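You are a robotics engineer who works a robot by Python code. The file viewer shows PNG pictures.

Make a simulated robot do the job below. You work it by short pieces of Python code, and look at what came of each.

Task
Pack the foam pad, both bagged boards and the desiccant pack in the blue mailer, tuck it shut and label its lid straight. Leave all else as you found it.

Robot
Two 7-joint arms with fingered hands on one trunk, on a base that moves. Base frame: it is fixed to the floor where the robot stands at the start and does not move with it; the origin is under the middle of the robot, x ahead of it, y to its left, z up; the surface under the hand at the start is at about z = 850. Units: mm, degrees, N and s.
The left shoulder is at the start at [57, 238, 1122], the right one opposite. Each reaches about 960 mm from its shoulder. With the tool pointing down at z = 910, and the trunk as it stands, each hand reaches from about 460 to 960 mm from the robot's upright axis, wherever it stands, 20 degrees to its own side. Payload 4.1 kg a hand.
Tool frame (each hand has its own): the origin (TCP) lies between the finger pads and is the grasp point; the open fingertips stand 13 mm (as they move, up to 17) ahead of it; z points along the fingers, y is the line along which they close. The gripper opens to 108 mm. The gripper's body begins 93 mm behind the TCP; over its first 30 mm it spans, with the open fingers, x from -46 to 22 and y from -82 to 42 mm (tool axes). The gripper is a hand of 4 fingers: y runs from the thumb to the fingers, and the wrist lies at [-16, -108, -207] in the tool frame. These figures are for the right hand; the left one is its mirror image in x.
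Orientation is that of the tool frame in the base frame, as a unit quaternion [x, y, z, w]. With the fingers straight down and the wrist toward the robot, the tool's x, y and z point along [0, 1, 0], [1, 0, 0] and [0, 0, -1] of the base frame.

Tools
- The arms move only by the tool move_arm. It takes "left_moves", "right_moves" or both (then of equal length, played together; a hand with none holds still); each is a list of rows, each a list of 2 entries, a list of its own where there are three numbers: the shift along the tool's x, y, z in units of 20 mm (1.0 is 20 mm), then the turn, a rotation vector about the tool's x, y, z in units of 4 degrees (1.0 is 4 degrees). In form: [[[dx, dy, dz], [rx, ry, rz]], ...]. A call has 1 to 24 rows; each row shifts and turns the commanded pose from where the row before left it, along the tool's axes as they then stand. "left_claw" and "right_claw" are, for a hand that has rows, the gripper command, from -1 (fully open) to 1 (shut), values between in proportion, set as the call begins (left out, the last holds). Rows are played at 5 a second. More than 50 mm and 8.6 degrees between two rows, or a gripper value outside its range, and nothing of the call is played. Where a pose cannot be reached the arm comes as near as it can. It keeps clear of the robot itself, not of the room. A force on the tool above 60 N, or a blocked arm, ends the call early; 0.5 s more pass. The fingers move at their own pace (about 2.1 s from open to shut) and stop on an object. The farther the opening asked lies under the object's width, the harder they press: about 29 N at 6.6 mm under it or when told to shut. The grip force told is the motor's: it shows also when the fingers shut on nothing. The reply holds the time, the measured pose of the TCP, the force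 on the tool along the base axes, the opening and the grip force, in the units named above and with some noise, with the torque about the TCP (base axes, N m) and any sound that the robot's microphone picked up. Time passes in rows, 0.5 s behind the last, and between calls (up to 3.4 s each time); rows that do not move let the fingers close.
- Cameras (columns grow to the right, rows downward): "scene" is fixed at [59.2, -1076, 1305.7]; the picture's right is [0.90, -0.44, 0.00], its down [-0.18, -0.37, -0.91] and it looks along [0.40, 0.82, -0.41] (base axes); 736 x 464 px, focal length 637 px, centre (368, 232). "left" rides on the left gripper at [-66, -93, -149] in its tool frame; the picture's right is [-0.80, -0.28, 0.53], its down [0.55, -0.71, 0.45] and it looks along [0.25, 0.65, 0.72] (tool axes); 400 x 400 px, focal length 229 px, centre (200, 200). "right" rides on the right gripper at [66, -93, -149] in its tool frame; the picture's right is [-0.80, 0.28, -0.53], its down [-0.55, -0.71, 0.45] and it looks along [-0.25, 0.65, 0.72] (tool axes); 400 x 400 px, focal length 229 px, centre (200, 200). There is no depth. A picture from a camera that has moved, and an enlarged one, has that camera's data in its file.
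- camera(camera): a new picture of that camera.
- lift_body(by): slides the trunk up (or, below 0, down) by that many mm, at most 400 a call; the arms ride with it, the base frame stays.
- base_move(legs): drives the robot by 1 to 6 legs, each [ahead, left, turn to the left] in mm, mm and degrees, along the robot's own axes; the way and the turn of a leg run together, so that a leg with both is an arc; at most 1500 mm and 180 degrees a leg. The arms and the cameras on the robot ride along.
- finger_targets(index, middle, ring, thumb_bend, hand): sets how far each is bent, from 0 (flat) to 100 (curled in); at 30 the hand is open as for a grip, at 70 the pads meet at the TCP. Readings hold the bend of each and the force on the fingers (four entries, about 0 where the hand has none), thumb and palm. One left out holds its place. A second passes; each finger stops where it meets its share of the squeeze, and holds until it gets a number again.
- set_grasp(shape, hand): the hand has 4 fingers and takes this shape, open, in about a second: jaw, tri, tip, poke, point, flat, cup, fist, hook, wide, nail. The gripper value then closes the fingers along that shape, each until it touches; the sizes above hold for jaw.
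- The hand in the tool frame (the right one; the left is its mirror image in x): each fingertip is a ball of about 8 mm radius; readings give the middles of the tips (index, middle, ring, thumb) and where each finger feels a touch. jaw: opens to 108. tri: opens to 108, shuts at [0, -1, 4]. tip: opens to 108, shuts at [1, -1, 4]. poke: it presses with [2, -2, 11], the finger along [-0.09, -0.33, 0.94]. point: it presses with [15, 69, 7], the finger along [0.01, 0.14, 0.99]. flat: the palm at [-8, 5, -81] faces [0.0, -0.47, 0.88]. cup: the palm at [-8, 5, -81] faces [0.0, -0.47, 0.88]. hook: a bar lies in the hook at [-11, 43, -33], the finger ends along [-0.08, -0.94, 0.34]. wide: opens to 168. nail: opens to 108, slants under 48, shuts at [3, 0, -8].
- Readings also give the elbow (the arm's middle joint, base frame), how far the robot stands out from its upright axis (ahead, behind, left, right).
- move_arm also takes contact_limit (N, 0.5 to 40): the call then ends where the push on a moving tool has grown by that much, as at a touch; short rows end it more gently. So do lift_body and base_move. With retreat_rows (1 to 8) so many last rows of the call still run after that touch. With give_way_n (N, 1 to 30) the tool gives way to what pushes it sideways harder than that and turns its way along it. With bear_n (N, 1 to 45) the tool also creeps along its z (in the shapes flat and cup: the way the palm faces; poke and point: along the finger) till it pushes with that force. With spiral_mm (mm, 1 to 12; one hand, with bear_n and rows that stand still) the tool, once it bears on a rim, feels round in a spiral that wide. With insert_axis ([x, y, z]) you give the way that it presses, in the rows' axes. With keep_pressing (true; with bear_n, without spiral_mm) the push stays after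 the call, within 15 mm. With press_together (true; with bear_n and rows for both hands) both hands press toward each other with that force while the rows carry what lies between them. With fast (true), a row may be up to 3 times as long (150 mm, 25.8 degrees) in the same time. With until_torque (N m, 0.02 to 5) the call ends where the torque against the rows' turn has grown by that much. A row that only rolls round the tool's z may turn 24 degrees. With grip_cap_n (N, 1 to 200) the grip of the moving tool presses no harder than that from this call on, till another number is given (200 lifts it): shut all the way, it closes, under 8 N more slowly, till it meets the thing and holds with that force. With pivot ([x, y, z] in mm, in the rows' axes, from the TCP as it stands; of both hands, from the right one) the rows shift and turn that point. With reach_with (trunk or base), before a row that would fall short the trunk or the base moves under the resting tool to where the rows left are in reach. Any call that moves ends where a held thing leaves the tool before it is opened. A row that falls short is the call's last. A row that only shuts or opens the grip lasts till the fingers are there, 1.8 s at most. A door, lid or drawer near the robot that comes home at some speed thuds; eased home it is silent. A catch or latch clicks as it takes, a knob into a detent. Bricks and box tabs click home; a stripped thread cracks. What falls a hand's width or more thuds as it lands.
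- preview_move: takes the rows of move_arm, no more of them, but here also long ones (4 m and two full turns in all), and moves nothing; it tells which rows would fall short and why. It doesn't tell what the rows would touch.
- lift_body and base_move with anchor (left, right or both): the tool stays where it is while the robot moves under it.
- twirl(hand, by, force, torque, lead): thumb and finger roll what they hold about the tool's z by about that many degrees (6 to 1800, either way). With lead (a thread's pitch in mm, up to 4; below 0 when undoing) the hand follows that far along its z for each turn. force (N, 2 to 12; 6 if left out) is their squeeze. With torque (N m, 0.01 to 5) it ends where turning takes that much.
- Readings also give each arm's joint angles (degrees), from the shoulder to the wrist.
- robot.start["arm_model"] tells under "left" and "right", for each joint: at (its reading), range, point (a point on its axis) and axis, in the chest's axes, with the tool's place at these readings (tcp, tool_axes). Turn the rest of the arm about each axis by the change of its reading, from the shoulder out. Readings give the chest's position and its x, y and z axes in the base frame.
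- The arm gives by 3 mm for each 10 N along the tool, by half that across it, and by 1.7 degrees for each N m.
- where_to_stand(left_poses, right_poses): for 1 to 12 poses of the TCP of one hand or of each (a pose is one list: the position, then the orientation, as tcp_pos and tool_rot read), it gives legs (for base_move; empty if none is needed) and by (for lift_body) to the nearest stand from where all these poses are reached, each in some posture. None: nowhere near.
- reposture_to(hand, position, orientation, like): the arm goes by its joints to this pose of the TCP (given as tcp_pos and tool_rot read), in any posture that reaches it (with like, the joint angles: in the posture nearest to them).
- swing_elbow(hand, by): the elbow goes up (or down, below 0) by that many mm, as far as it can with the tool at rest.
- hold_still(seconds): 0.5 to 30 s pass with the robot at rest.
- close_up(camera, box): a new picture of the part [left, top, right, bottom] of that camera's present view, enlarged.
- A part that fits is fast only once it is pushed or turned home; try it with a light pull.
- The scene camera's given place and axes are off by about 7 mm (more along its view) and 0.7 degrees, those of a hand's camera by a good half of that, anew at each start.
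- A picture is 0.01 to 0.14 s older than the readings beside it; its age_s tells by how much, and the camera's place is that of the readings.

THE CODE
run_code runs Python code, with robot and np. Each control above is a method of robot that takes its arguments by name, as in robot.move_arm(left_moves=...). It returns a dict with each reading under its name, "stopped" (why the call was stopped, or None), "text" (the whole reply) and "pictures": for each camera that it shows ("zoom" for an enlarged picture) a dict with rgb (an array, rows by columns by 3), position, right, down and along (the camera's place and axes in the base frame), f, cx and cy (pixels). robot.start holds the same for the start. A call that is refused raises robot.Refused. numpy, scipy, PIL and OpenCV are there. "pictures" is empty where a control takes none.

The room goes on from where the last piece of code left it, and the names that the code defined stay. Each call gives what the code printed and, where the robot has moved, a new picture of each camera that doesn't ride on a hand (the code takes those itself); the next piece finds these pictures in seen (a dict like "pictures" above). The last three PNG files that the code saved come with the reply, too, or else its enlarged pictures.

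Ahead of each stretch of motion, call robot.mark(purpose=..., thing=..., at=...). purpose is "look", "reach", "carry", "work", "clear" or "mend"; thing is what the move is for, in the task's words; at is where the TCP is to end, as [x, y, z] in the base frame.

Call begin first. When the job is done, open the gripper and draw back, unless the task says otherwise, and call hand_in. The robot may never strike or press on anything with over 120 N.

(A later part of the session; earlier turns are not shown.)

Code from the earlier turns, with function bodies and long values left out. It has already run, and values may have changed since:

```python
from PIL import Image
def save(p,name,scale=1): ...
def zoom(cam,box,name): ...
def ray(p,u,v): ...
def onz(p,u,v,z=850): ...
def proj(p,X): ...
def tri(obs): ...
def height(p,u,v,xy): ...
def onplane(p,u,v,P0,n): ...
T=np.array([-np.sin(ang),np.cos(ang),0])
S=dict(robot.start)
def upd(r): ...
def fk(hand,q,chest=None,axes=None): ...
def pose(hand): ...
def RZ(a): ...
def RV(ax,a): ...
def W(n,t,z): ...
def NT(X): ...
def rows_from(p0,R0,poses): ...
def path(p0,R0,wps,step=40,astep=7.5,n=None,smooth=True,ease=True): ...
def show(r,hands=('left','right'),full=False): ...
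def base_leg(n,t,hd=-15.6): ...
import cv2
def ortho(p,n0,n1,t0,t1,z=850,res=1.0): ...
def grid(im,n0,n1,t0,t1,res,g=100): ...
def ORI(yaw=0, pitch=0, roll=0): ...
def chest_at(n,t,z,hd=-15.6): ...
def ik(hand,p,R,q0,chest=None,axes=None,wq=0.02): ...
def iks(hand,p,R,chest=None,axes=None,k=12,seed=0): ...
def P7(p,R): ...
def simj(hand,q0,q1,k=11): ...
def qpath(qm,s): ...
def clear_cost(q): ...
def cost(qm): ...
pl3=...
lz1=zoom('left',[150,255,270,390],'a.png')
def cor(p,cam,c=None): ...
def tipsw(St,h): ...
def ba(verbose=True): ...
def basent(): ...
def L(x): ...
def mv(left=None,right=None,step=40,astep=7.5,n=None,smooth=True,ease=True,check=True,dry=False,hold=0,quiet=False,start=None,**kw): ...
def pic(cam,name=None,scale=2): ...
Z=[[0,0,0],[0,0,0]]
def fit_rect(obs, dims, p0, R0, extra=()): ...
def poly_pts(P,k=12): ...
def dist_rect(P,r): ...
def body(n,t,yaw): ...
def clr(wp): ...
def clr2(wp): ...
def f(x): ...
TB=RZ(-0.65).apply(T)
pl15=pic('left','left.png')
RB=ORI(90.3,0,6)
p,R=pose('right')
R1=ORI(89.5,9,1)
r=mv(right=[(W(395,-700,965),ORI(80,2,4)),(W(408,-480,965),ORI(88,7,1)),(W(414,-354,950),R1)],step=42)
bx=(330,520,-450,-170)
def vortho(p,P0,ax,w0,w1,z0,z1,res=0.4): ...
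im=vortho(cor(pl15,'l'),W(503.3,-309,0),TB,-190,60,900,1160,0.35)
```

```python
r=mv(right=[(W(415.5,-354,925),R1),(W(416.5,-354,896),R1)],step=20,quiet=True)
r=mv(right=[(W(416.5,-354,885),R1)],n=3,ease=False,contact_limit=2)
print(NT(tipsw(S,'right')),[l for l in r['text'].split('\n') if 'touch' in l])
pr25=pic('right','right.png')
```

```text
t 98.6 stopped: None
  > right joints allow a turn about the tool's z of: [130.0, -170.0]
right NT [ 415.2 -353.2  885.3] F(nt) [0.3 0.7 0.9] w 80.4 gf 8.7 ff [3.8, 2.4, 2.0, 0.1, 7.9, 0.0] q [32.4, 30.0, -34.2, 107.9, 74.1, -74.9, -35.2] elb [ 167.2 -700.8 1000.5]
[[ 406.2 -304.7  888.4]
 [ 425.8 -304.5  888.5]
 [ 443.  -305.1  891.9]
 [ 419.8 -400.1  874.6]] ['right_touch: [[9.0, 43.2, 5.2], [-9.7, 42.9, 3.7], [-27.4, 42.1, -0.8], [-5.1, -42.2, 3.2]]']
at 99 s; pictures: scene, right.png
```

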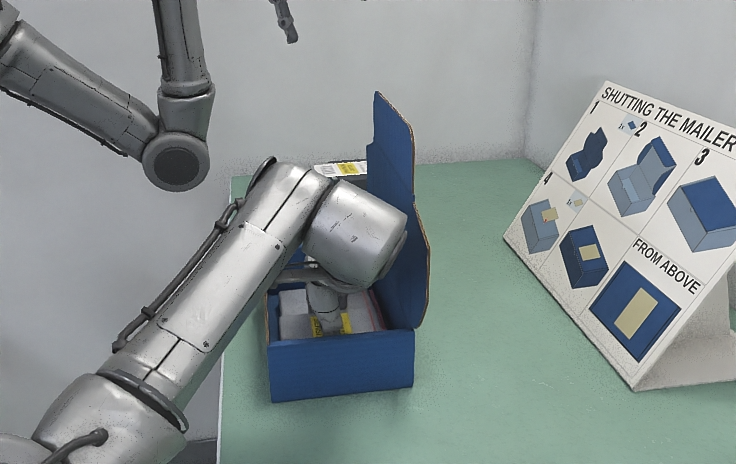

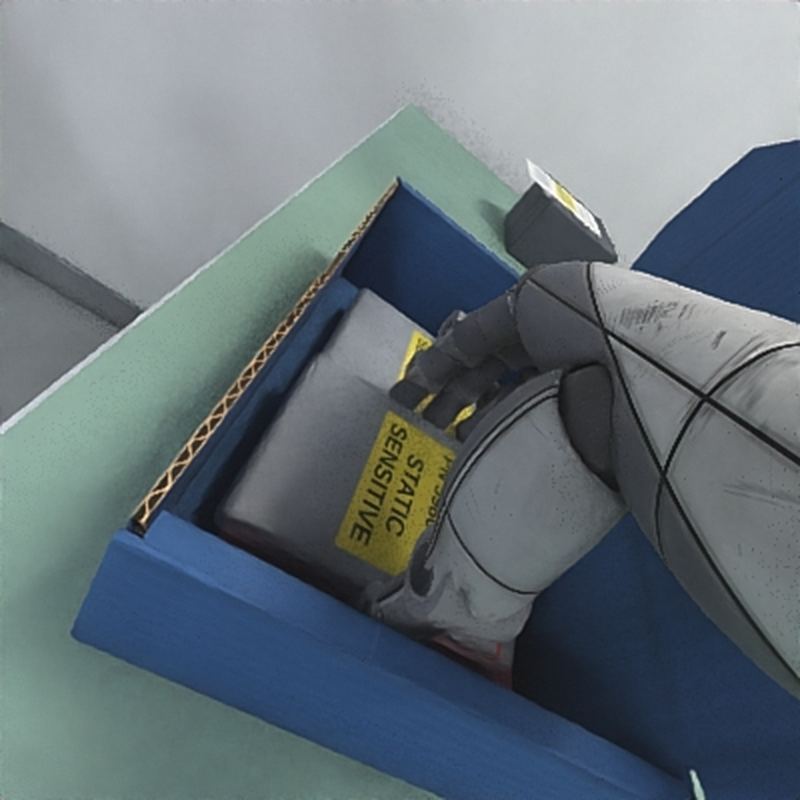

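```python
r=upd(robot.move_arm(right_moves=[Z],right_claw=-0.66)); show(r,['right'])
p,R=pose('right')
robot.mark(purpose='work',thing='foam pad',at=L(p+W(0,12,-4)))
rows=[Z]*3+rows_from(p,R,[(p+T*d,R) for d in (3,6.5,10,13)])
r=upd(robot.move_arm(right_moves=rows,bear_n=3)); show(r,['right'])
print(NT(tipsw(S,'right')),[l for l in r['text'].split('\n') if 'touch' in l])
pr26=pic('right','right.png')
```

```text
t 99.7 stopped: None
  > right joints allow a turn about the tool's z of: [130.0, -170.0]
right NT [ 415.  -353.1  885.2] F(nt) [-0.6 -1.4  0.4] w 88.2 gf 0.0 ff [0.0, 0.0, 0.0, 0.0, 0.0, 0.0] q [32.4, 30.0, -34.2, 107.9, 74.0, -74.9, -35.2] elb [ 167.2 -700.8 1000.5]
t 101.5 stopped: None
  > right joints allow a turn about the tool's z of: [120.0, -170.0]
right NT [ 416.4 -340.4  885. ] F(nt) [ 0.4 -0.1  0.8] w 87.3 gf 0.0 ff [0.1, 0.0, 0.1, 0.0, 0.7, 0.0] q [33.1, 28.7, -35.3, 107.5, 72.8, -74.6, -34.1] elb [ 172.1 -690.7 1000.3]
[[ 407.9 -287.9  889.8]
 [ 426.5 -288.2  888.7]
 [ 445.2 -288.1  892.3]
 [ 422.6 -390.8  875.2]] ['right_touch: [-, -, -, [-3.2, -54.3, 8.9]]']
at 102 s; pictures: scene, right.png
```

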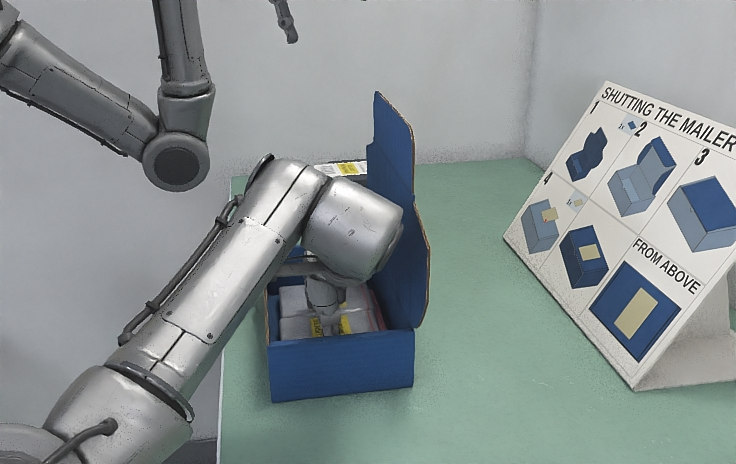

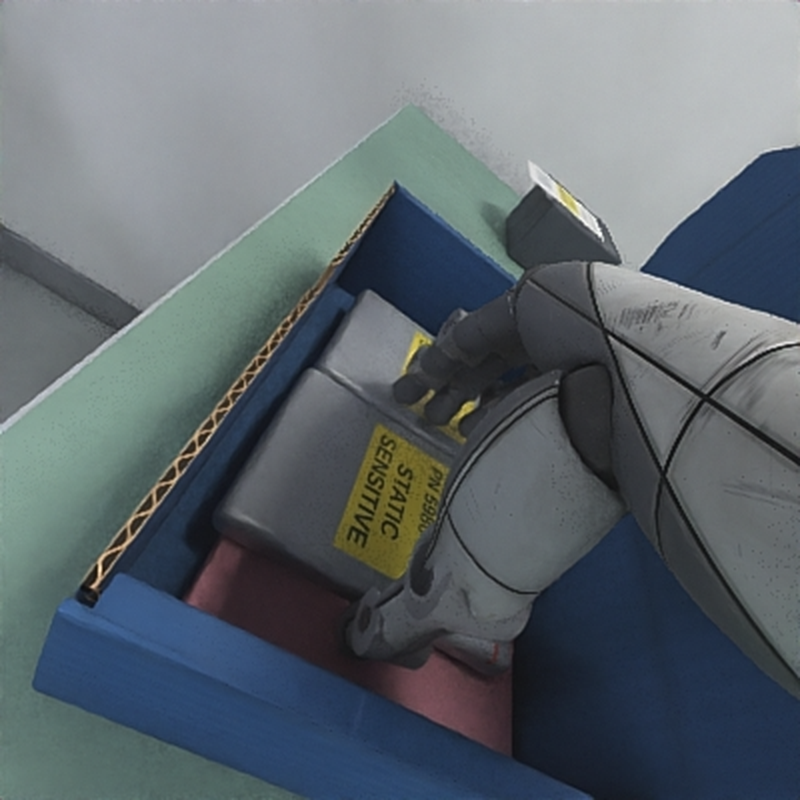

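```python
zd=zoom('scene',[255,265,400,350],'b.png')
rz=zoom('right',[130,120,230,220],'a.png'); save(rz,'a.png',2)
print(NT(onz(cor(pr26,'r'),366/2,290/2,874)),NT(onz(cor(pr25,'r'),366/2,288/2,874)))
print(proj(cor(zd,'s'),[W(369.6,-221,863.7),W(369.6,-209,863.7),W(369.6,-221,854),W(369.6,-209,854)]))
```

```text
[ 369.6 -215.3  874. ] [ 368.  -225.3  874. ]
[[133.6 178.7]
 [130.9 157.8]
 [135.7 209.3]
 [133.  188. ]]
at 102 s; pictures: b.png, a.png
```

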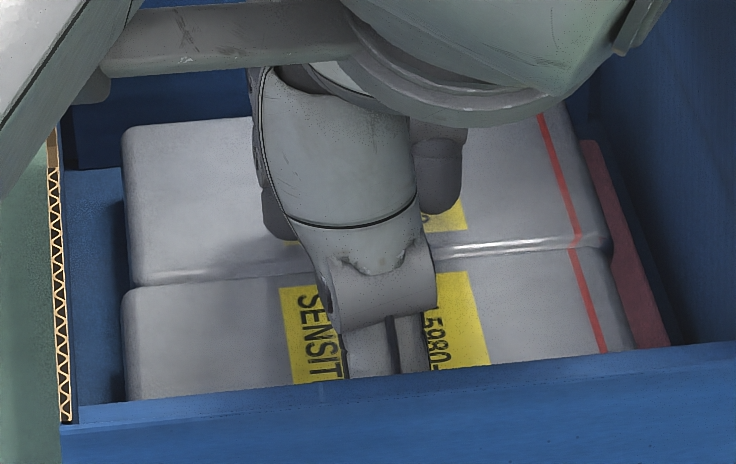

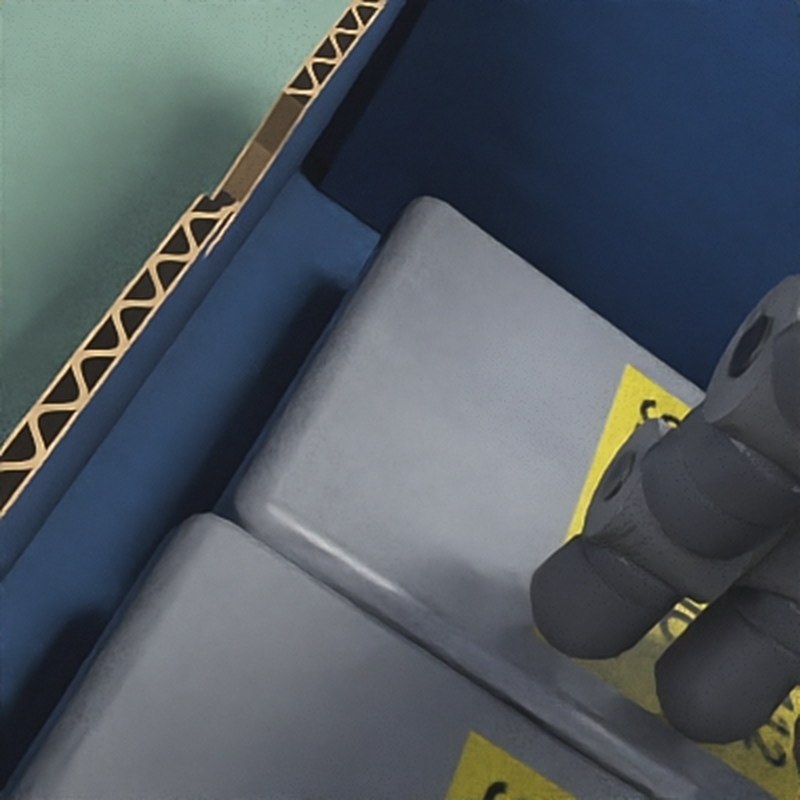

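```python
print(NT(onz(cor(zd,'s'),597,141,863.7)),NT(onz(cor(zd,'s'),668,346,863.7)))
lc=cor(pl3,'l'); bx=(480,630,210,330)
Image.fromarray(grid(ortho(cor(lz1,'l'),*bx,z=859,res=0.25),*bx,0.25,20)).save('o.png')
```

```text
[ 499.  -225.1  863.7] [ 496.2 -332.4  863.7]
at 102 s; pictures: o.png
```

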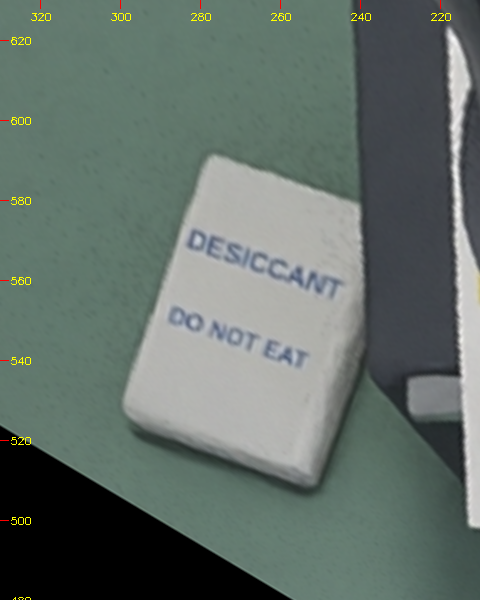

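```python
p,R=pose('right')
rows=rows_from(p,R,[(p+W(0,-3,3),R),(p+W(0,-11,2.5),R),(p+W(0,-12,0),R)])
r=upd(robot.move_arm(right_moves=rows))
p,R=pose('right')
rows=[Z]*5+rows_from(p,R,[(p+T*d,R) for d in (2,4.5,7,9.5,12)])
r=upd(robot.move_arm(right_moves=rows,bear_n=9,keep_pressing=True)); show(r,['right'])
print(NT(tipsw(S,'right')),[l for l in r['text'].split('\n') if 'touch' in l])
zd=zoom('scene',[255,265,400,350],'b.png'); pr27=pic('right','right.png')
```

```text
t 105.1 stopped: None
  > right joints allow a turn about the tool's z of: [120.0, -170.0]
right NT [ 416.5 -342.9  882.8] F(nt) [ 0.1 -3.   8.8] w 91.7 gf 0.1 ff [0.1, 0.1, 0.1, 0.1, 8.4, 0.0] q [33.4, 28.9, -35.7, 107.4, 72.2, -74.7, -33.7] elb [ 172.1 -692.7  996.5]
[[ 408.  -290.4  887. ]
 [ 426.5 -290.7  885.8]
 [ 445.3 -290.6  889.5]
 [ 421.2 -397.2  873.2]] ['right_touch: [-, -, -, [-3.1, -62.4, 10.1]]']
at 106 s; pictures: scene, b.png, right.png
```

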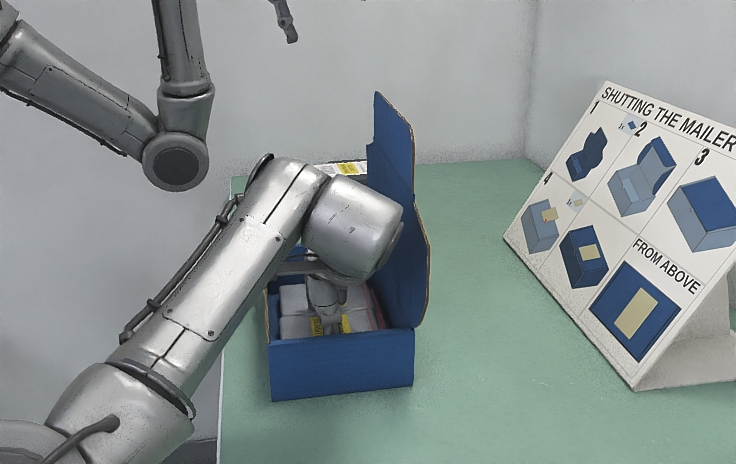

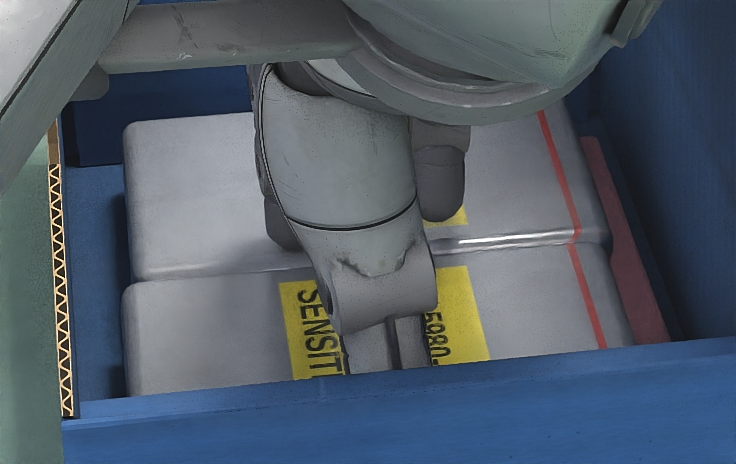

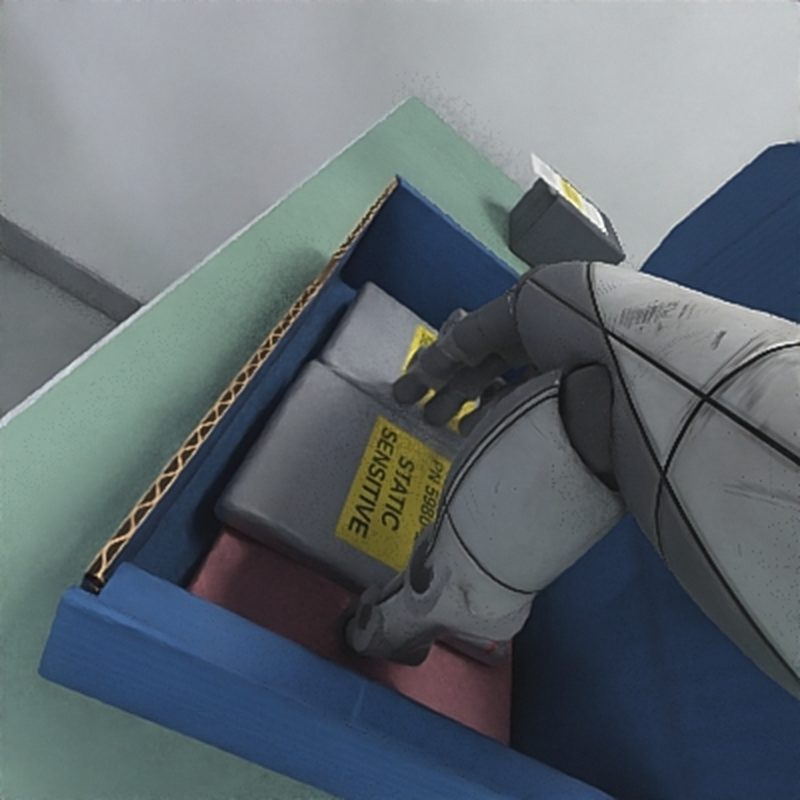

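```python
r=upd(robot.set_grasp(shape='jaw',hand='left'))
robot.mark(purpose='reach',thing='blue mailer',at=L(W(380,-163,872)))
wps=[(W(400,-60,1080),ORI(-10,15)),(W(382,-120,940),ORI(-3,4)),(W(380,-156,875),ORI(-0.6,0))]
mv(left=wps,dry=True)
r=mv(left=wps,left_claw=-0.6); show(r,['right'])
print(NT(tipsw(S,'left')))
pl28=pic('left','left.png')
```

```text
11 rows every row is in reach
left fingertips at the last pose, as now bent (base frame): [[381.0, -278.0, 870.0], [387.0, -261.0, 869.0], [392.0, -245.0, 874.0], [267.0, -230.0, 873.0]]
t 109.4 stopped: None
  > left joints allow a turn about the tool's z of: [270.0, -60.0]
left NT [ 380.3 -155.9  873.6] F(nt) [-0.4  0.3  0.2] w 86.3 gf 0.1 ff [0.1, 0.0, 0.0, 0.0, 0.1, 0.0] q [9.0, 13.3, -31.1, 124.9, -5.4, -94.7, 34.9] elb [ 23.2   1.8 897.4]
t 109.4 stopped: None
  > left joints allow a turn about the tool's z of: [270.0, -60.0]
right NT [ 415.8 -339.1  884.1] F(nt) [1.1 2.9 9.1] w 92.3 gf 0.0 ff [0.0, 0.0, 0.0, 0.0, 9.3, 0.0] q [33.6, 28.6, -35.8, 107.1, 72.4, -74.6, -33.9] elb [ 173.9 -689.   997. ]
[[ 431.1 -165.1  869.6]
 [ 431.7 -145.8  868.6]
 [ 433.  -129.1  873.1]
 [ 330.  -149.   870.7]]
at 109 s; pictures: scene, left.png
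```

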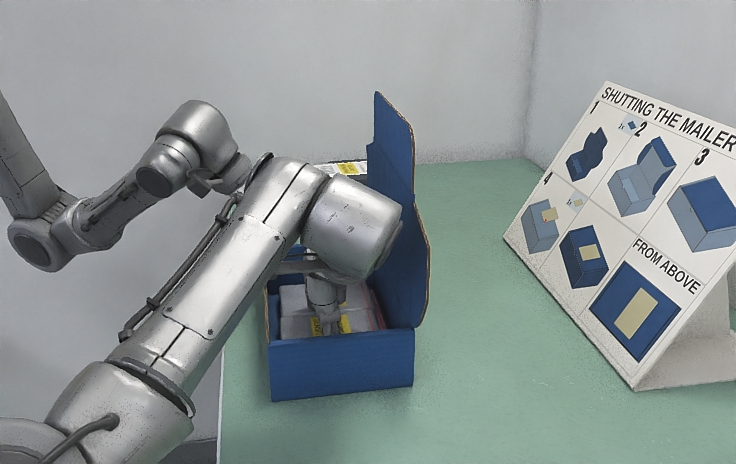

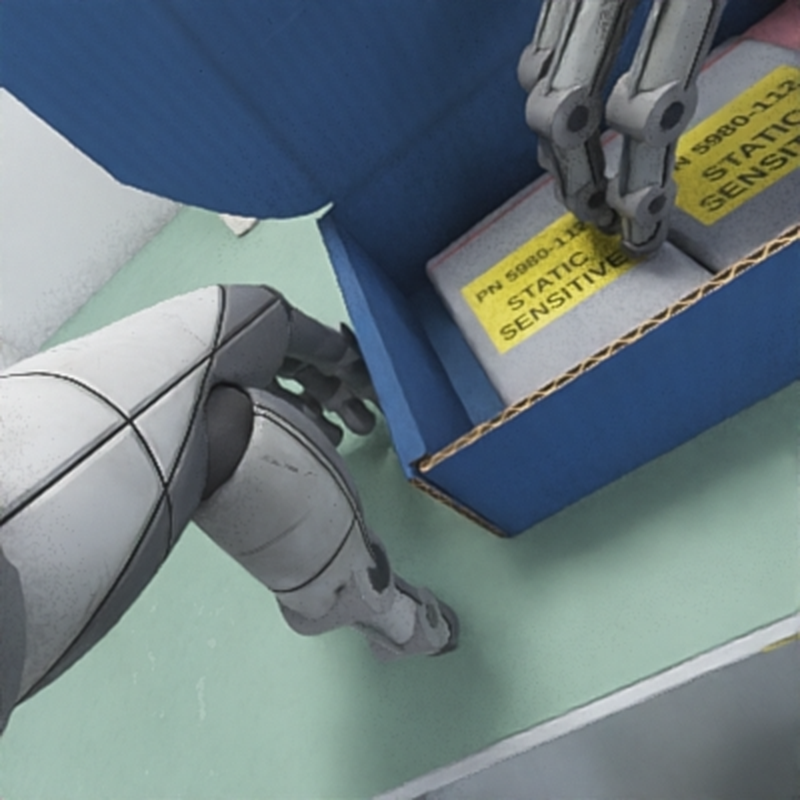

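```python
p,R=pose('left')
robot.mark(purpose='work',thing='blue mailer',at=L(p-T*22))
r=upd(robot.move_arm(left_moves=rows_from(p,R,[(p-T*d,R) for d in (4,8,11,14,17,20,22)]))); show(r)
print(NT(tipsw(S,'right')),NT(tipsw(S,'left')),[l for l in r['text'].split('\n') if 'touch' in l])
zd=zoom('scene',[255,265,400,350],'b.png'); pl29=pic('left','left.png')
```

```text
t 111.3 stopped: None
  > left joints allow a turn about the tool's z of: [270.0, -50.0]
left NT [ 380.5 -175.2  874.3] F(nt) [0.8 8.1 0.6] w 88.4 gf 0.1 ff [7.9, 0.0, 0.0, 0.1, 0.0, 0.1] q [10.0, 11.6, -33.3, 123.8, -7.4, -95.6, 37.2] elb [ 28.2  -7.9 898.2]
right NT [ 416.3 -340.5  883.9] F(nt) [-0.5 -3.1  8.2] w 92.8 gf 0.0 ff [0.1, 1.5, 0.0, 0.0, 7.8, 0.1] q [33.4, 28.8, -35.7, 107.1, 72.4, -74.6, -34.0] elb [ 174.3 -692.6  999.2]
[[ 407.9 -287.9  888.2]
 [ 426.5 -288.3  887. ]
 [ 445.3 -288.2  890.7]
 [ 422.6 -398.   873.5]] [[ 432.9 -181.8  869.1]
 [ 431.7 -164.4  869.3]
 [ 432.8 -147.7  873.7]
 [ 330.1 -169.2  871.3]] ['left_touch: [[-16.9, 47.1, -47.3], -, -, -]', 'right_touch: [-, [-14.6, 53.5, 13.2], -, [-3.8, -65.8, 8.8]]']
at 111 s; pictures: scene, b.png, left.png
```

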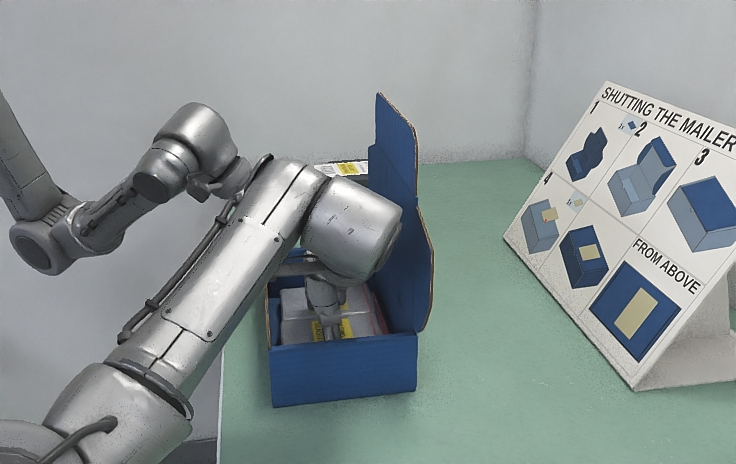

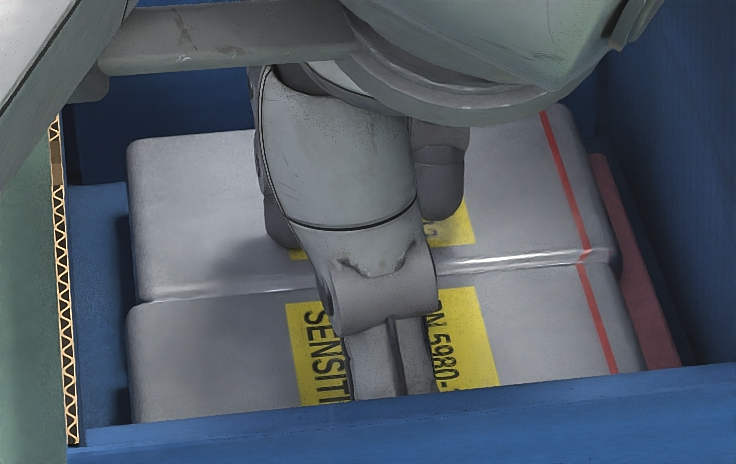

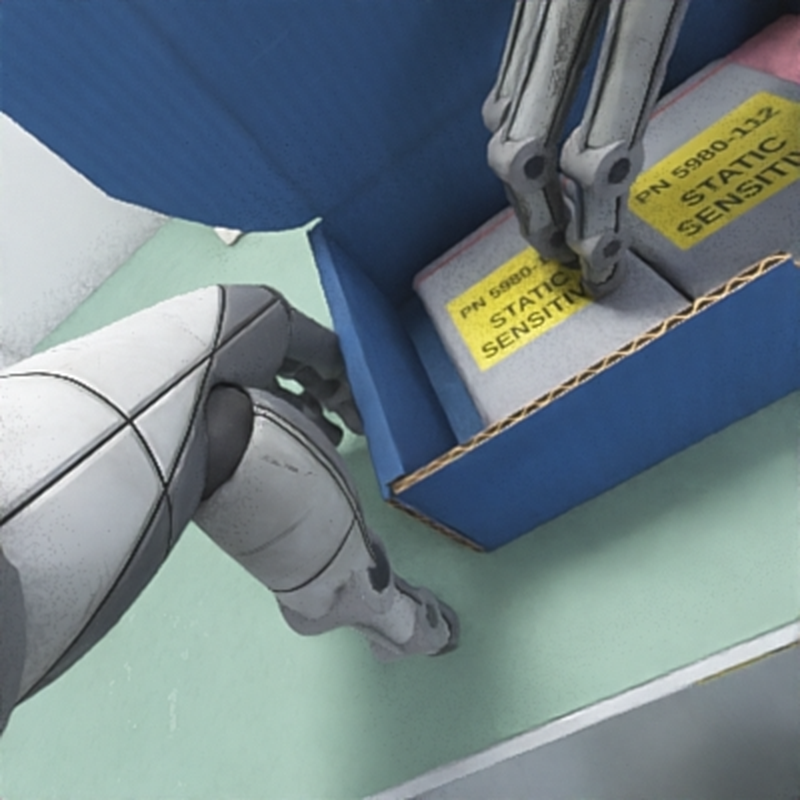

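```python
p,R=pose('right')
robot.mark(purpose='work',thing='foam pad',at=L(W(416,-328,876)))
r=mv(right=[(W(416,-338,892),ORI(89.5,6,1))],n=2,ease=False,quiet=True)
r=upd(robot.finger_targets(index=15,middle=15,ring=15,thumb_bend=10,hand='right')); show(r)
print(S['right_fingertips'],NT(tipsw(S,'right')),[l for l in r['text'].split('\n') if 'touch' in l])
pr30=pic('right','right.png'); zd=zoom('scene',[230,200,450,410],'b.png')
```

```text
t 113.5 stopped: None
left NT [ 379.6 -179.1  873.8] F(nt) [0.4 0.2 0.9] w 88.3 gf 0.0 ff [0.4, 0.0, 0.0, 0.1, 0.0, 0.1] q [10.2, 11.7, -33.8, 123.9, -7.4, -95.8, 36.8] elb [ 31.3 -10.2 898.5]
right NT [ 416.6 -339.4  888.4] F(nt) [ 0.6 -1.2 -0.2] w 132.0 gf 0.0 ff [0.0, 0.0, 0.1, 0.0, 0.0, 0.1] q [34.4, 28.5, -36.2, 107.4, 72.1, -75.5, -32.9] elb [ 179.7 -687.2 1002.6]
[[9.6, 73.1, -1.4], [-10.9, 75.4, 1.4], [-29.6, 74.6, -4.8], [-9.2, -73.0, -3.3]] [[ 407.4 -267.   899.1]
 [ 427.8 -264.4  896.1]
 [ 446.6 -266.   901.8]
 [ 425.6 -412.2  882.4]] ['left_touch: [[-20.0, 47.2, -48.6], -, -, -]']
at 113 s; pictures: scene, right.png, b.png
```

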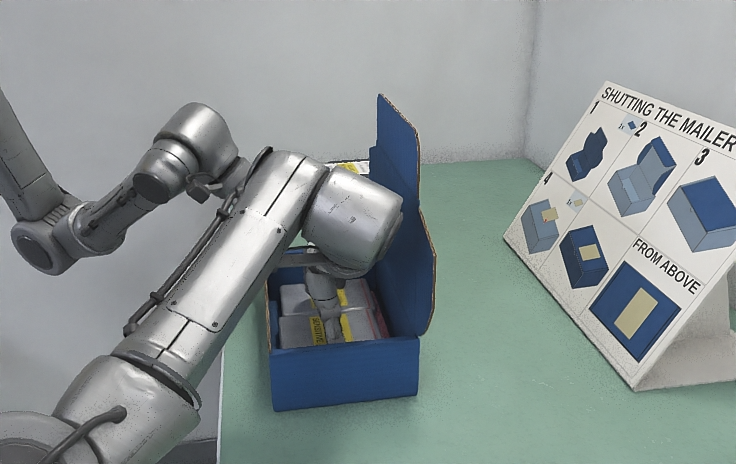

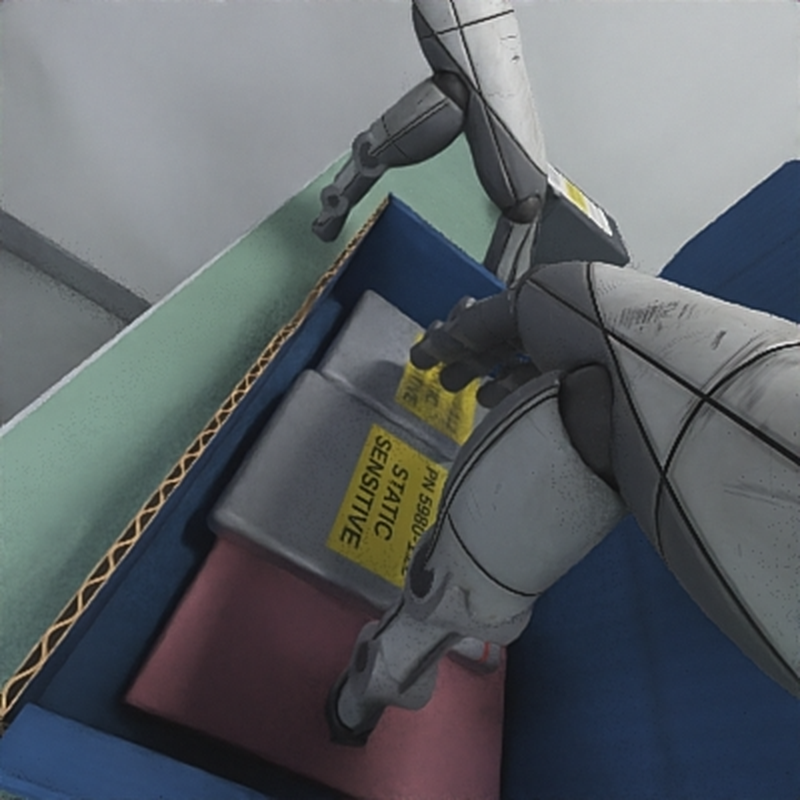

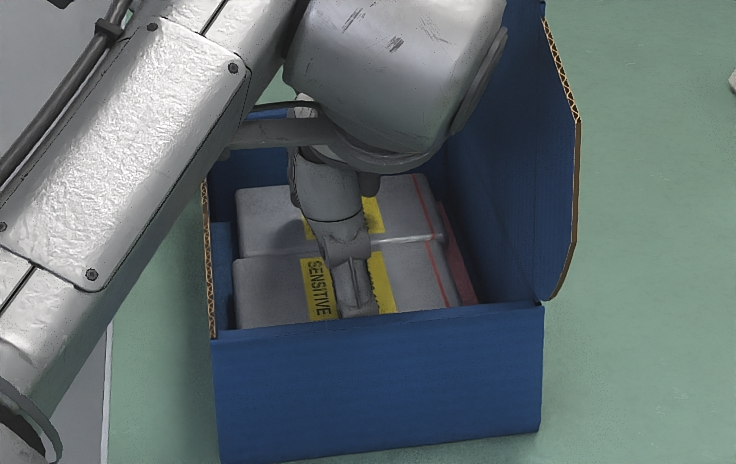

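```python
rc=cor(pr30,'r'); zs=cor(zd,'s')
print('foam',[NT(onz(rc,u/2,v/2,863.7)) for u,v in [(124,704),(355,799),(218,545),(503,700)]])
print('wall',[NT(onz(rc,u/2,v/2,925)) for u,v in [(24,706),(265,799),(2,732),(391,196)]])
print('scene wall',[NT(onz(zs,u,v,925)) for u,v in [(210,344),(544,306),(222,331),(535,301)]],NT(onz(zs,538,431,851)),'foam FL',NT(onz(zs,447,202,863.7)))
print('b1',NT(onz(rc,370/2,289/2,874)))
```

```text
foam [array([ 368.7, -426. ,  863.7]), array([ 441.5, -426.8,  863.7]), array([ 369.4, -378.4,  863.7]), array([ 497.6, -381.8,  863.7])]
wall [array([ 351. , -438.7,  925. ]), array([ 391.3, -439.1,  925. ]), array([ 350.6, -442.1,  925. ]), array([ 352.1, -202.2,  925. ])]
scene wall [array([ 345.6, -449.9,  925. ]), array([ 506.9, -449.3,  925. ]), array([ 351.7, -440.3,  925. ]), array([ 503.7, -444.2,  925. ])] [ 505.5 -450.4  851. ] foam FL [ 502.3 -231.3  863.7]
b1 [ 371.6 -206.1  874. ]
at 113 s; pictures: none, as the robot has not moved
```

```python
pl31=pic('left','left.png')
lz=zoom('left',[160,80,330,250],'a.png'); save(lz,'a.png',2)
rz=zoom('right',[90,120,250,280],'b.png'); save(rz,'b.png',2)
```

```text
at 113 s; pictures: left.png, a.png, b.png
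```

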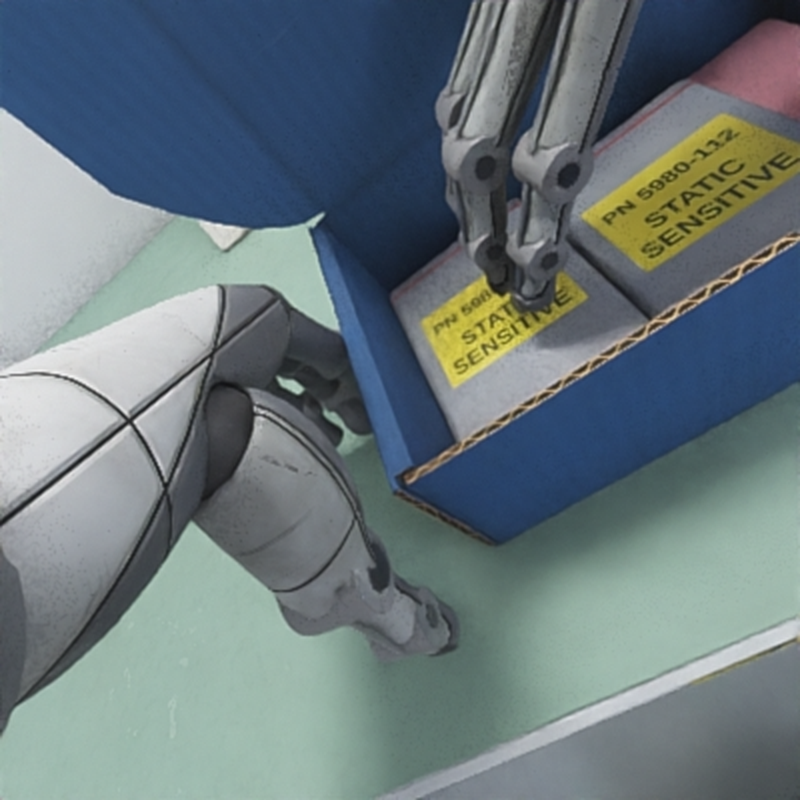

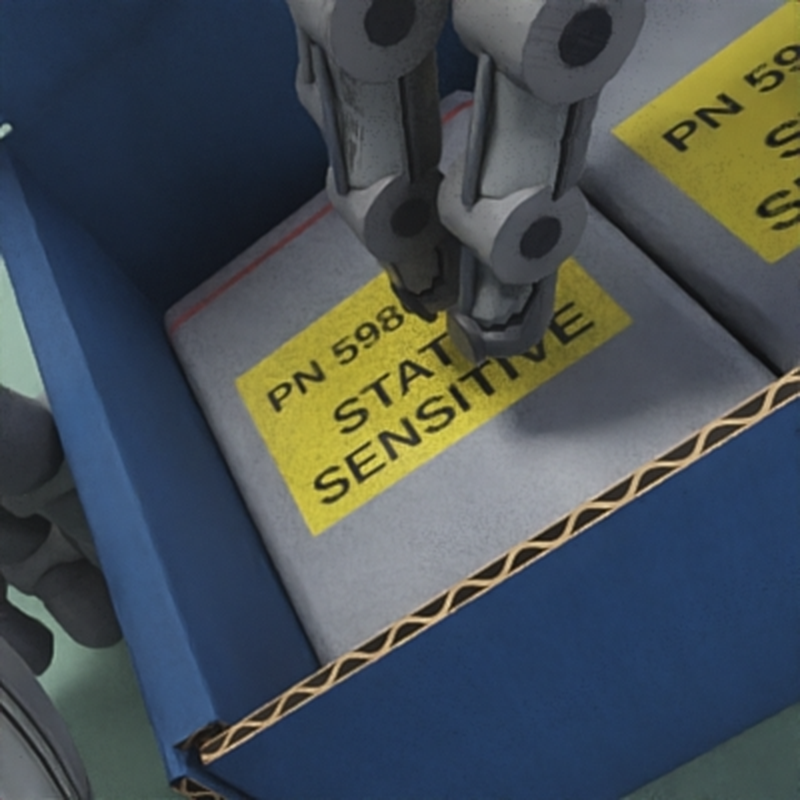

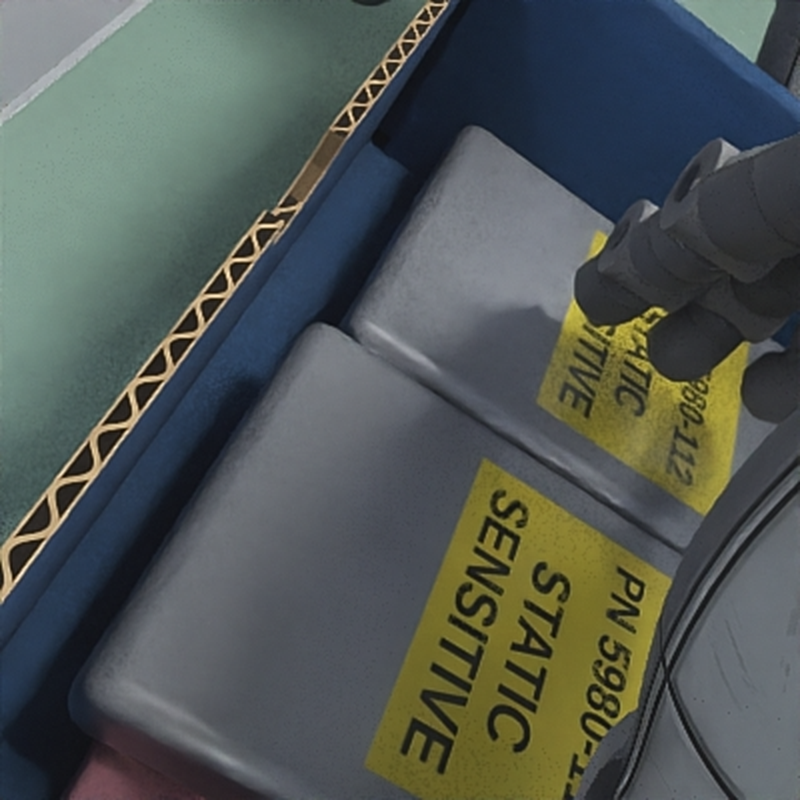

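```python
lc=cor(lz,'l'); rc=cor(rz,'r')
for nm,a_,b_ in [('b1 lab NL',(315,536),(598,230)),('b1 lab NR',(633,319),(537,402)),('b2 lab NL',(769,264),(484,458)),('b2 lab FL',(611,131),(670,577))]:
    X,e=tri([(lc,a_[0]/2,a_[1]/2),(rc,b_[0]/2,b_[1]/2)]); print(nm,NT(X),e)
bx=(335,520,-330,-185)
Image.fromarray(np.hstack([grid(ortho(lc,*bx,z=875,res=0.3),*bx,0.3,10),grid(ortho(lc,*bx,z=925,res=0.3),*bx,0.3,10)])).save('o.png')
```

```text
b1 lab NL [ 408.1 -219.4  877.3] [0.9215422913198636, 0.9215422913197734]
b1 lab NR [ 407.  -284.2  878.4] [0.8042018368817067, 0.8042018368817061]
b2 lab NL [ 400.9 -304.5  877.9] [0.8086942621884726, 0.8086942621883778]
b2 lab FL [ 444.7 -304.8  879.5] [0.6987401269987259, 0.6987401269987065]
at 113 s; pictures: o.png
```

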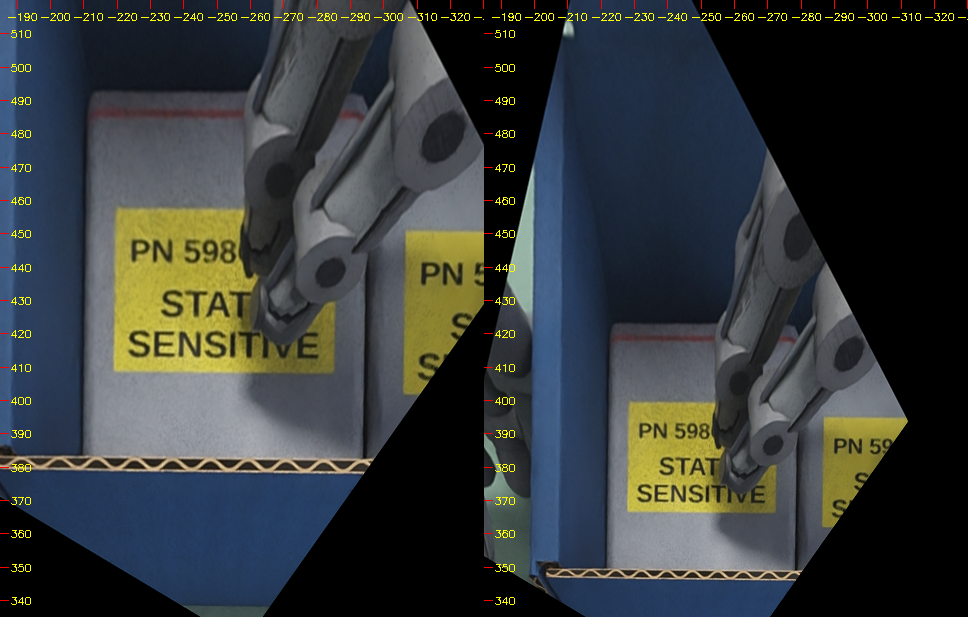

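```python
robot.mark(purpose='mend',thing='bagged boards',at=L(W(416,-342,886)))
R2=ORI(89.5,0,1)
r=mv(right=[(W(416,-326,896),ORI(89.5,3,1)),(W(416,-316,890),R2)],n=3,ease=False)
p,R=pose('right')
rows=[Z]*4+rows_from(p,R,[(p-T*d,R) for d in (3,8,14,20,25,28)])
r=upd(robot.move_arm(right_moves=rows,bear_n=2.5,keep_pressing=True)); show(r)
print(NT(tipsw(S,'right')),[l for l in r['text'].split('\n') if 'touch' in l])
pl32=pic('left','left.png'); pr32=pic('right','right.png')
```

```text
t 114.6 stopped: None
  > right joints allow a turn about the tool's z of: [90.0, -170.0]
right NT [ 416.2 -314.   889.8] F(nt) [-0.2 -0.1  0.4] w 144.7 gf 0.0 ff [0.0, 0.1, 0.0, 0.0, 0.0, 0.0] q [38.8, 25.8, -41.5, 106.9, 65.8, -79.3, -25.7] elb [ 200.5 -665.9 1012.3]
t 117.1 stopped: None
  > right joints allow a turn about the tool's z of: [100.0, -170.0]
left NT [ 379.5 -179.2  873.7] F(nt) [0.2 0.2 0.7] w 88.1 gf 0.0 ff [0.1, 0.0, 0.0, 0.0, 0.0, 0.1] q [10.2, 11.7, -33.8, 123.8, -7.4, -95.7, 36.8] elb [ 31.3 -10.2 898.5]
right NT [ 414.8 -341.9  882.1] F(nt) [1.2 1.2 1.6] w 144.8 gf 0.9 ff [0.0, 1.2, 0.1, 0.1, 0.1, 0.0] q [36.8, 28.6, -40.2, 107.7, 67.5, -78.6, -28.4] elb [ 189.6 -684.9 1011.2]
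[[ 405.5 -259.1  889.3]
 [ 426.1 -251.8  885.4]
 [ 447.2 -256.8  891.2]
 [ 423.2 -416.6  886.6]] ['right_touch: [-, [-10.0, 90.2, 2.9], -, -]']
at 117 s; pictures: scene, left.png, right.png
```

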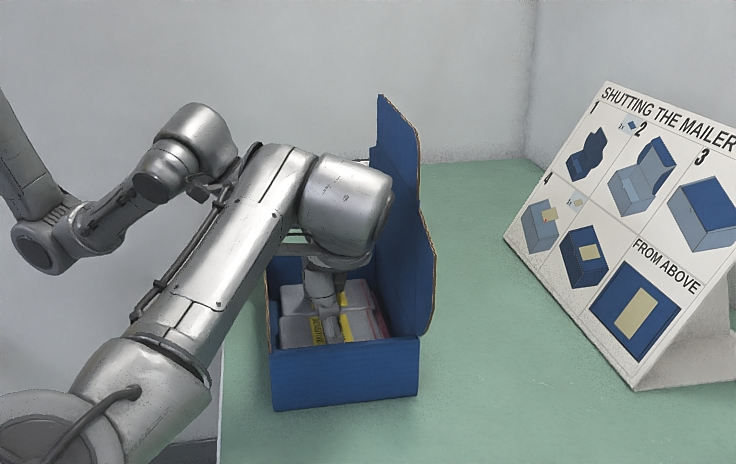

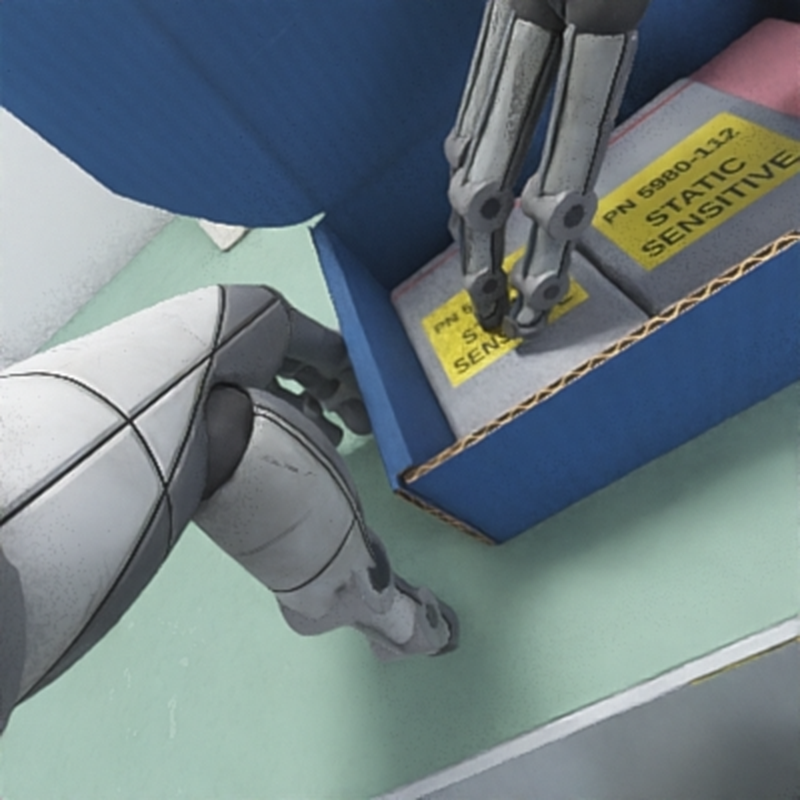

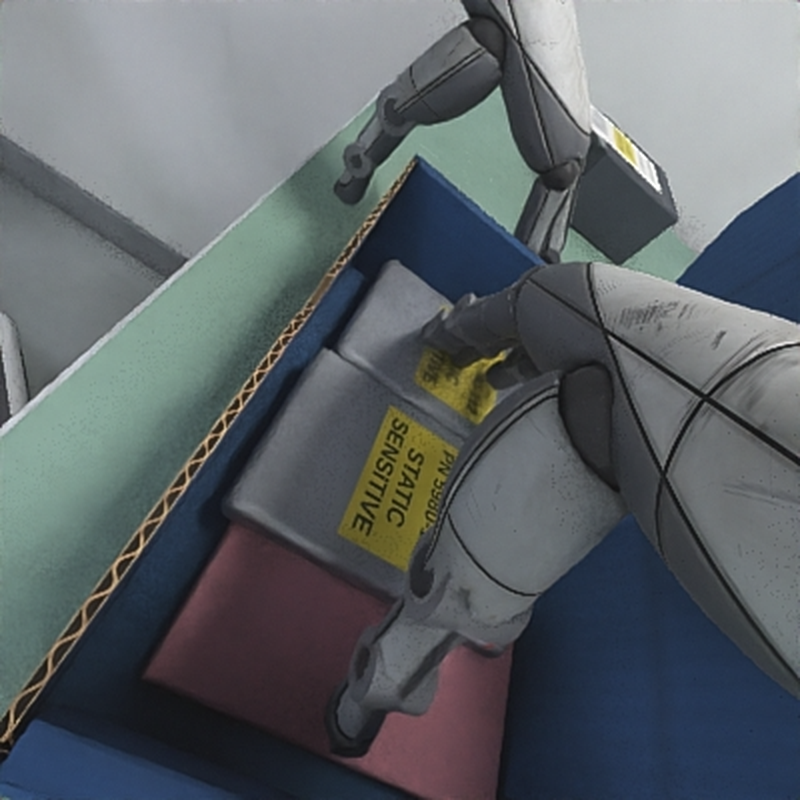

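```python
pL,RL=pose('left'); pR,RR=pose('right')
r=mv(left=[(W(380,-170,905),RL),(W(380,-176,945),RL),(W(380,-195,946),RL)],right=[(W(415,-338,894),R2),(W(415,-322,894),R2),(W(415,-314,887),R2)],step=25)
print(NT(tipsw(S,'left')),NT(tipsw(S,'right')))
r=upd(robot.move_arm(left_moves=[Z]*6,bear_n=7,keep_pressing=True)); show(r)
print(NT(tipsw(S,'left')),[l for l in r['text'].split('\n') if 'touch' in l])
```

```text
t 118.6 stopped: None
  > left joints allow a turn about the tool's z of: [270.0, -30.0]
  > right joints allow a turn about the tool's z of: [80.0, -150.0]
left NT [ 380.2 -193.9  946.6] F(nt) [ 0.1  0.5 -0.4] w 88.1 gf 0.0 ff [0.1, 0.0, 0.1, 0.0, 0.1, 0.1] q [19.1, 11.3, -34.7, 129.7, -4.1, -109.5, 39.6] elb [ 92.  -22.5 916.8]
right NT [ 416.5 -313.2  885.1] F(nt) [ 0.3  0.1 -0.1] w 148.8 gf 0.0 ff [0.0, 0.0, 0.0, 0.0, 0.1, 0.1] q [38.6, 25.7, -42.0, 106.4, 65.6, -78.5, -26.1] elb [ 199.4 -663.6 1010.4]
[[ 431.3 -203.   941.3]
 [ 431.6 -183.8  941.6]
 [ 432.9 -167.1  946.2]
 [ 329.9 -187.1  943.7]] [[ 407.7 -227.5  893. ]
 [ 427.9 -223.6  887.9]
 [ 448.8 -228.   893.9]
 [ 424.9 -392.3  890.4]]
t 120.3 stopped: None
  > left joints allow a turn about the tool's z of: [270.0, -30.0]
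left NT [ 381.5 -194.5  937.4] F(nt) [-1.   0.   5.1] w 86.7 gf 0.2 ff [5.9, 0.0, 0.1, 0.0, 0.0, 0.1] q [17.7, 11.7, -35.3, 128.9, -5.0, -106.8, 39.9] elb [ 77.  -14.5 915.4]
right NT [ 416.1 -313.1  885.2] F(nt) [ 0.7 -0.9  0.5] w 147.1 gf 0.0 ff [0.0, 0.1, 0.1, 0.1, 0.0, 0.0] q [38.6, 25.7, -42.0, 106.4, 65.6, -78.5, -26.2] elb [ 199.4 -663.6 1010.4]
[[ 432.  -203.5  934.4]
 [ 432.9 -184.4  933.2]
 [ 434.1 -167.7  937.7]
 [ 331.1 -187.7  933.8]] ['left_touch: [[-12.7, 55.3, 11.6], -, -, -]']
at 120 s; pictures: scene
```

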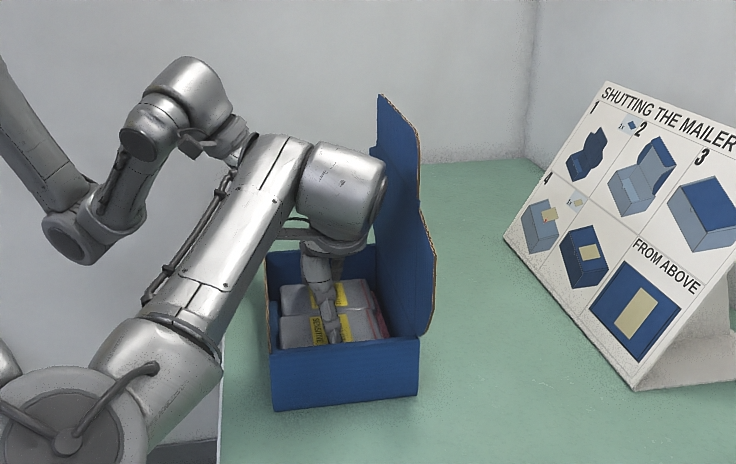

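```python
p,R=pose('right')
r=mv(right=[(p+W(0,-2,-14),R)],n=4,ease=False,contact_limit=5)
print(NT(tipsw(S,'right')),[l for l in r['text'].split('\n') if 'touch' in l])
p,R=pose('right')
rows=[Z]*2+rows_from(p,R,[(p-T*d,R) for d in (3,8,14,20,26,30,32)])
r=upd(robot.move_arm(right_moves=rows,bear_n=6,keep_pressing=True)); show(r)
print(NT(tipsw(S,'right')),[l for l in r['text'].split('\n') if 'touch' in l])
pl33=pic('left','left.png'); pr33=pic('right','right.png')
```

```text
t 121.8 stopped: stopped in row 4 (right hand): the force on the tool changed by as much as was asked; the commanded pose now lies on the row's line, as far along as the tool got
  > right joints allow a turn about the tool's z of: [80.0, -150.0]
  > stopped in row 4 (right hand): the force on the tool changed by as much as was asked; the commanded pose now lies on the row's line, as far along as the tool got
right NT [ 415.7 -315.7  879.1] F(nt) [-0.7 -0.7  3. ] w 149.4 gf 1.2 ff [0.0, 2.8, 0.1, 0.0, 0.0, 0.0] q [37.9, 25.9, -42.0, 106.0, 65.7, -77.4, -27.4] elb [ 198.8 -665.5 1008.8]
[[ 406.1 -230.6  889.1]
 [ 426.4 -224.4  883.7]
 [ 448.  -230.7  889.1]
 [ 424.1 -393.7  883.2]] ['left_touch: [[-12.1, 56.1, 11.6], -, -, -]', 'right_touch: [-, [-9.5, 92.2, 1.6], -, -]']
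t 123.8 stopped: None
  > right joints allow a turn about the tool's z of: [100.0, -160.0]
left NT [ 381.9 -194.6  937.3] F(nt) [-0.1 -0.   7.3] w 87.1 gf 0.1 ff [6.9, 0.1, 0.1, 0.0, 0.0, 0.1] q [17.7, 11.7, -35.3, 128.9, -5.2, -106.6, 39.9] elb [ 77.  -14.5 915.4]
right NT [ 415.5 -345.7  875.6] F(nt) [-0.5  1.3  2.9] w 149.0 gf 1.9 ff [0.1, 3.4, 0.0, 0.0, 0.0, 0.0] q [36.3, 29.1, -40.3, 107.0, 68.5, -77.5, -29.8] elb [ 187.7 -688.7 1010.8]
[[ 406.9 -261.   884.5]
 [ 426.4 -248.5  884.2]
 [ 447.7 -260.6  885.5]
 [ 424.3 -423.4  879.1]] ['left_touch: [[-13.0, 54.0, 11.9], -, -, -]', 'right_touch: [-, [-10.5, 97.0, -1.0], -, -]']
at 124 s; pictures: scene, left.png, right.png
```

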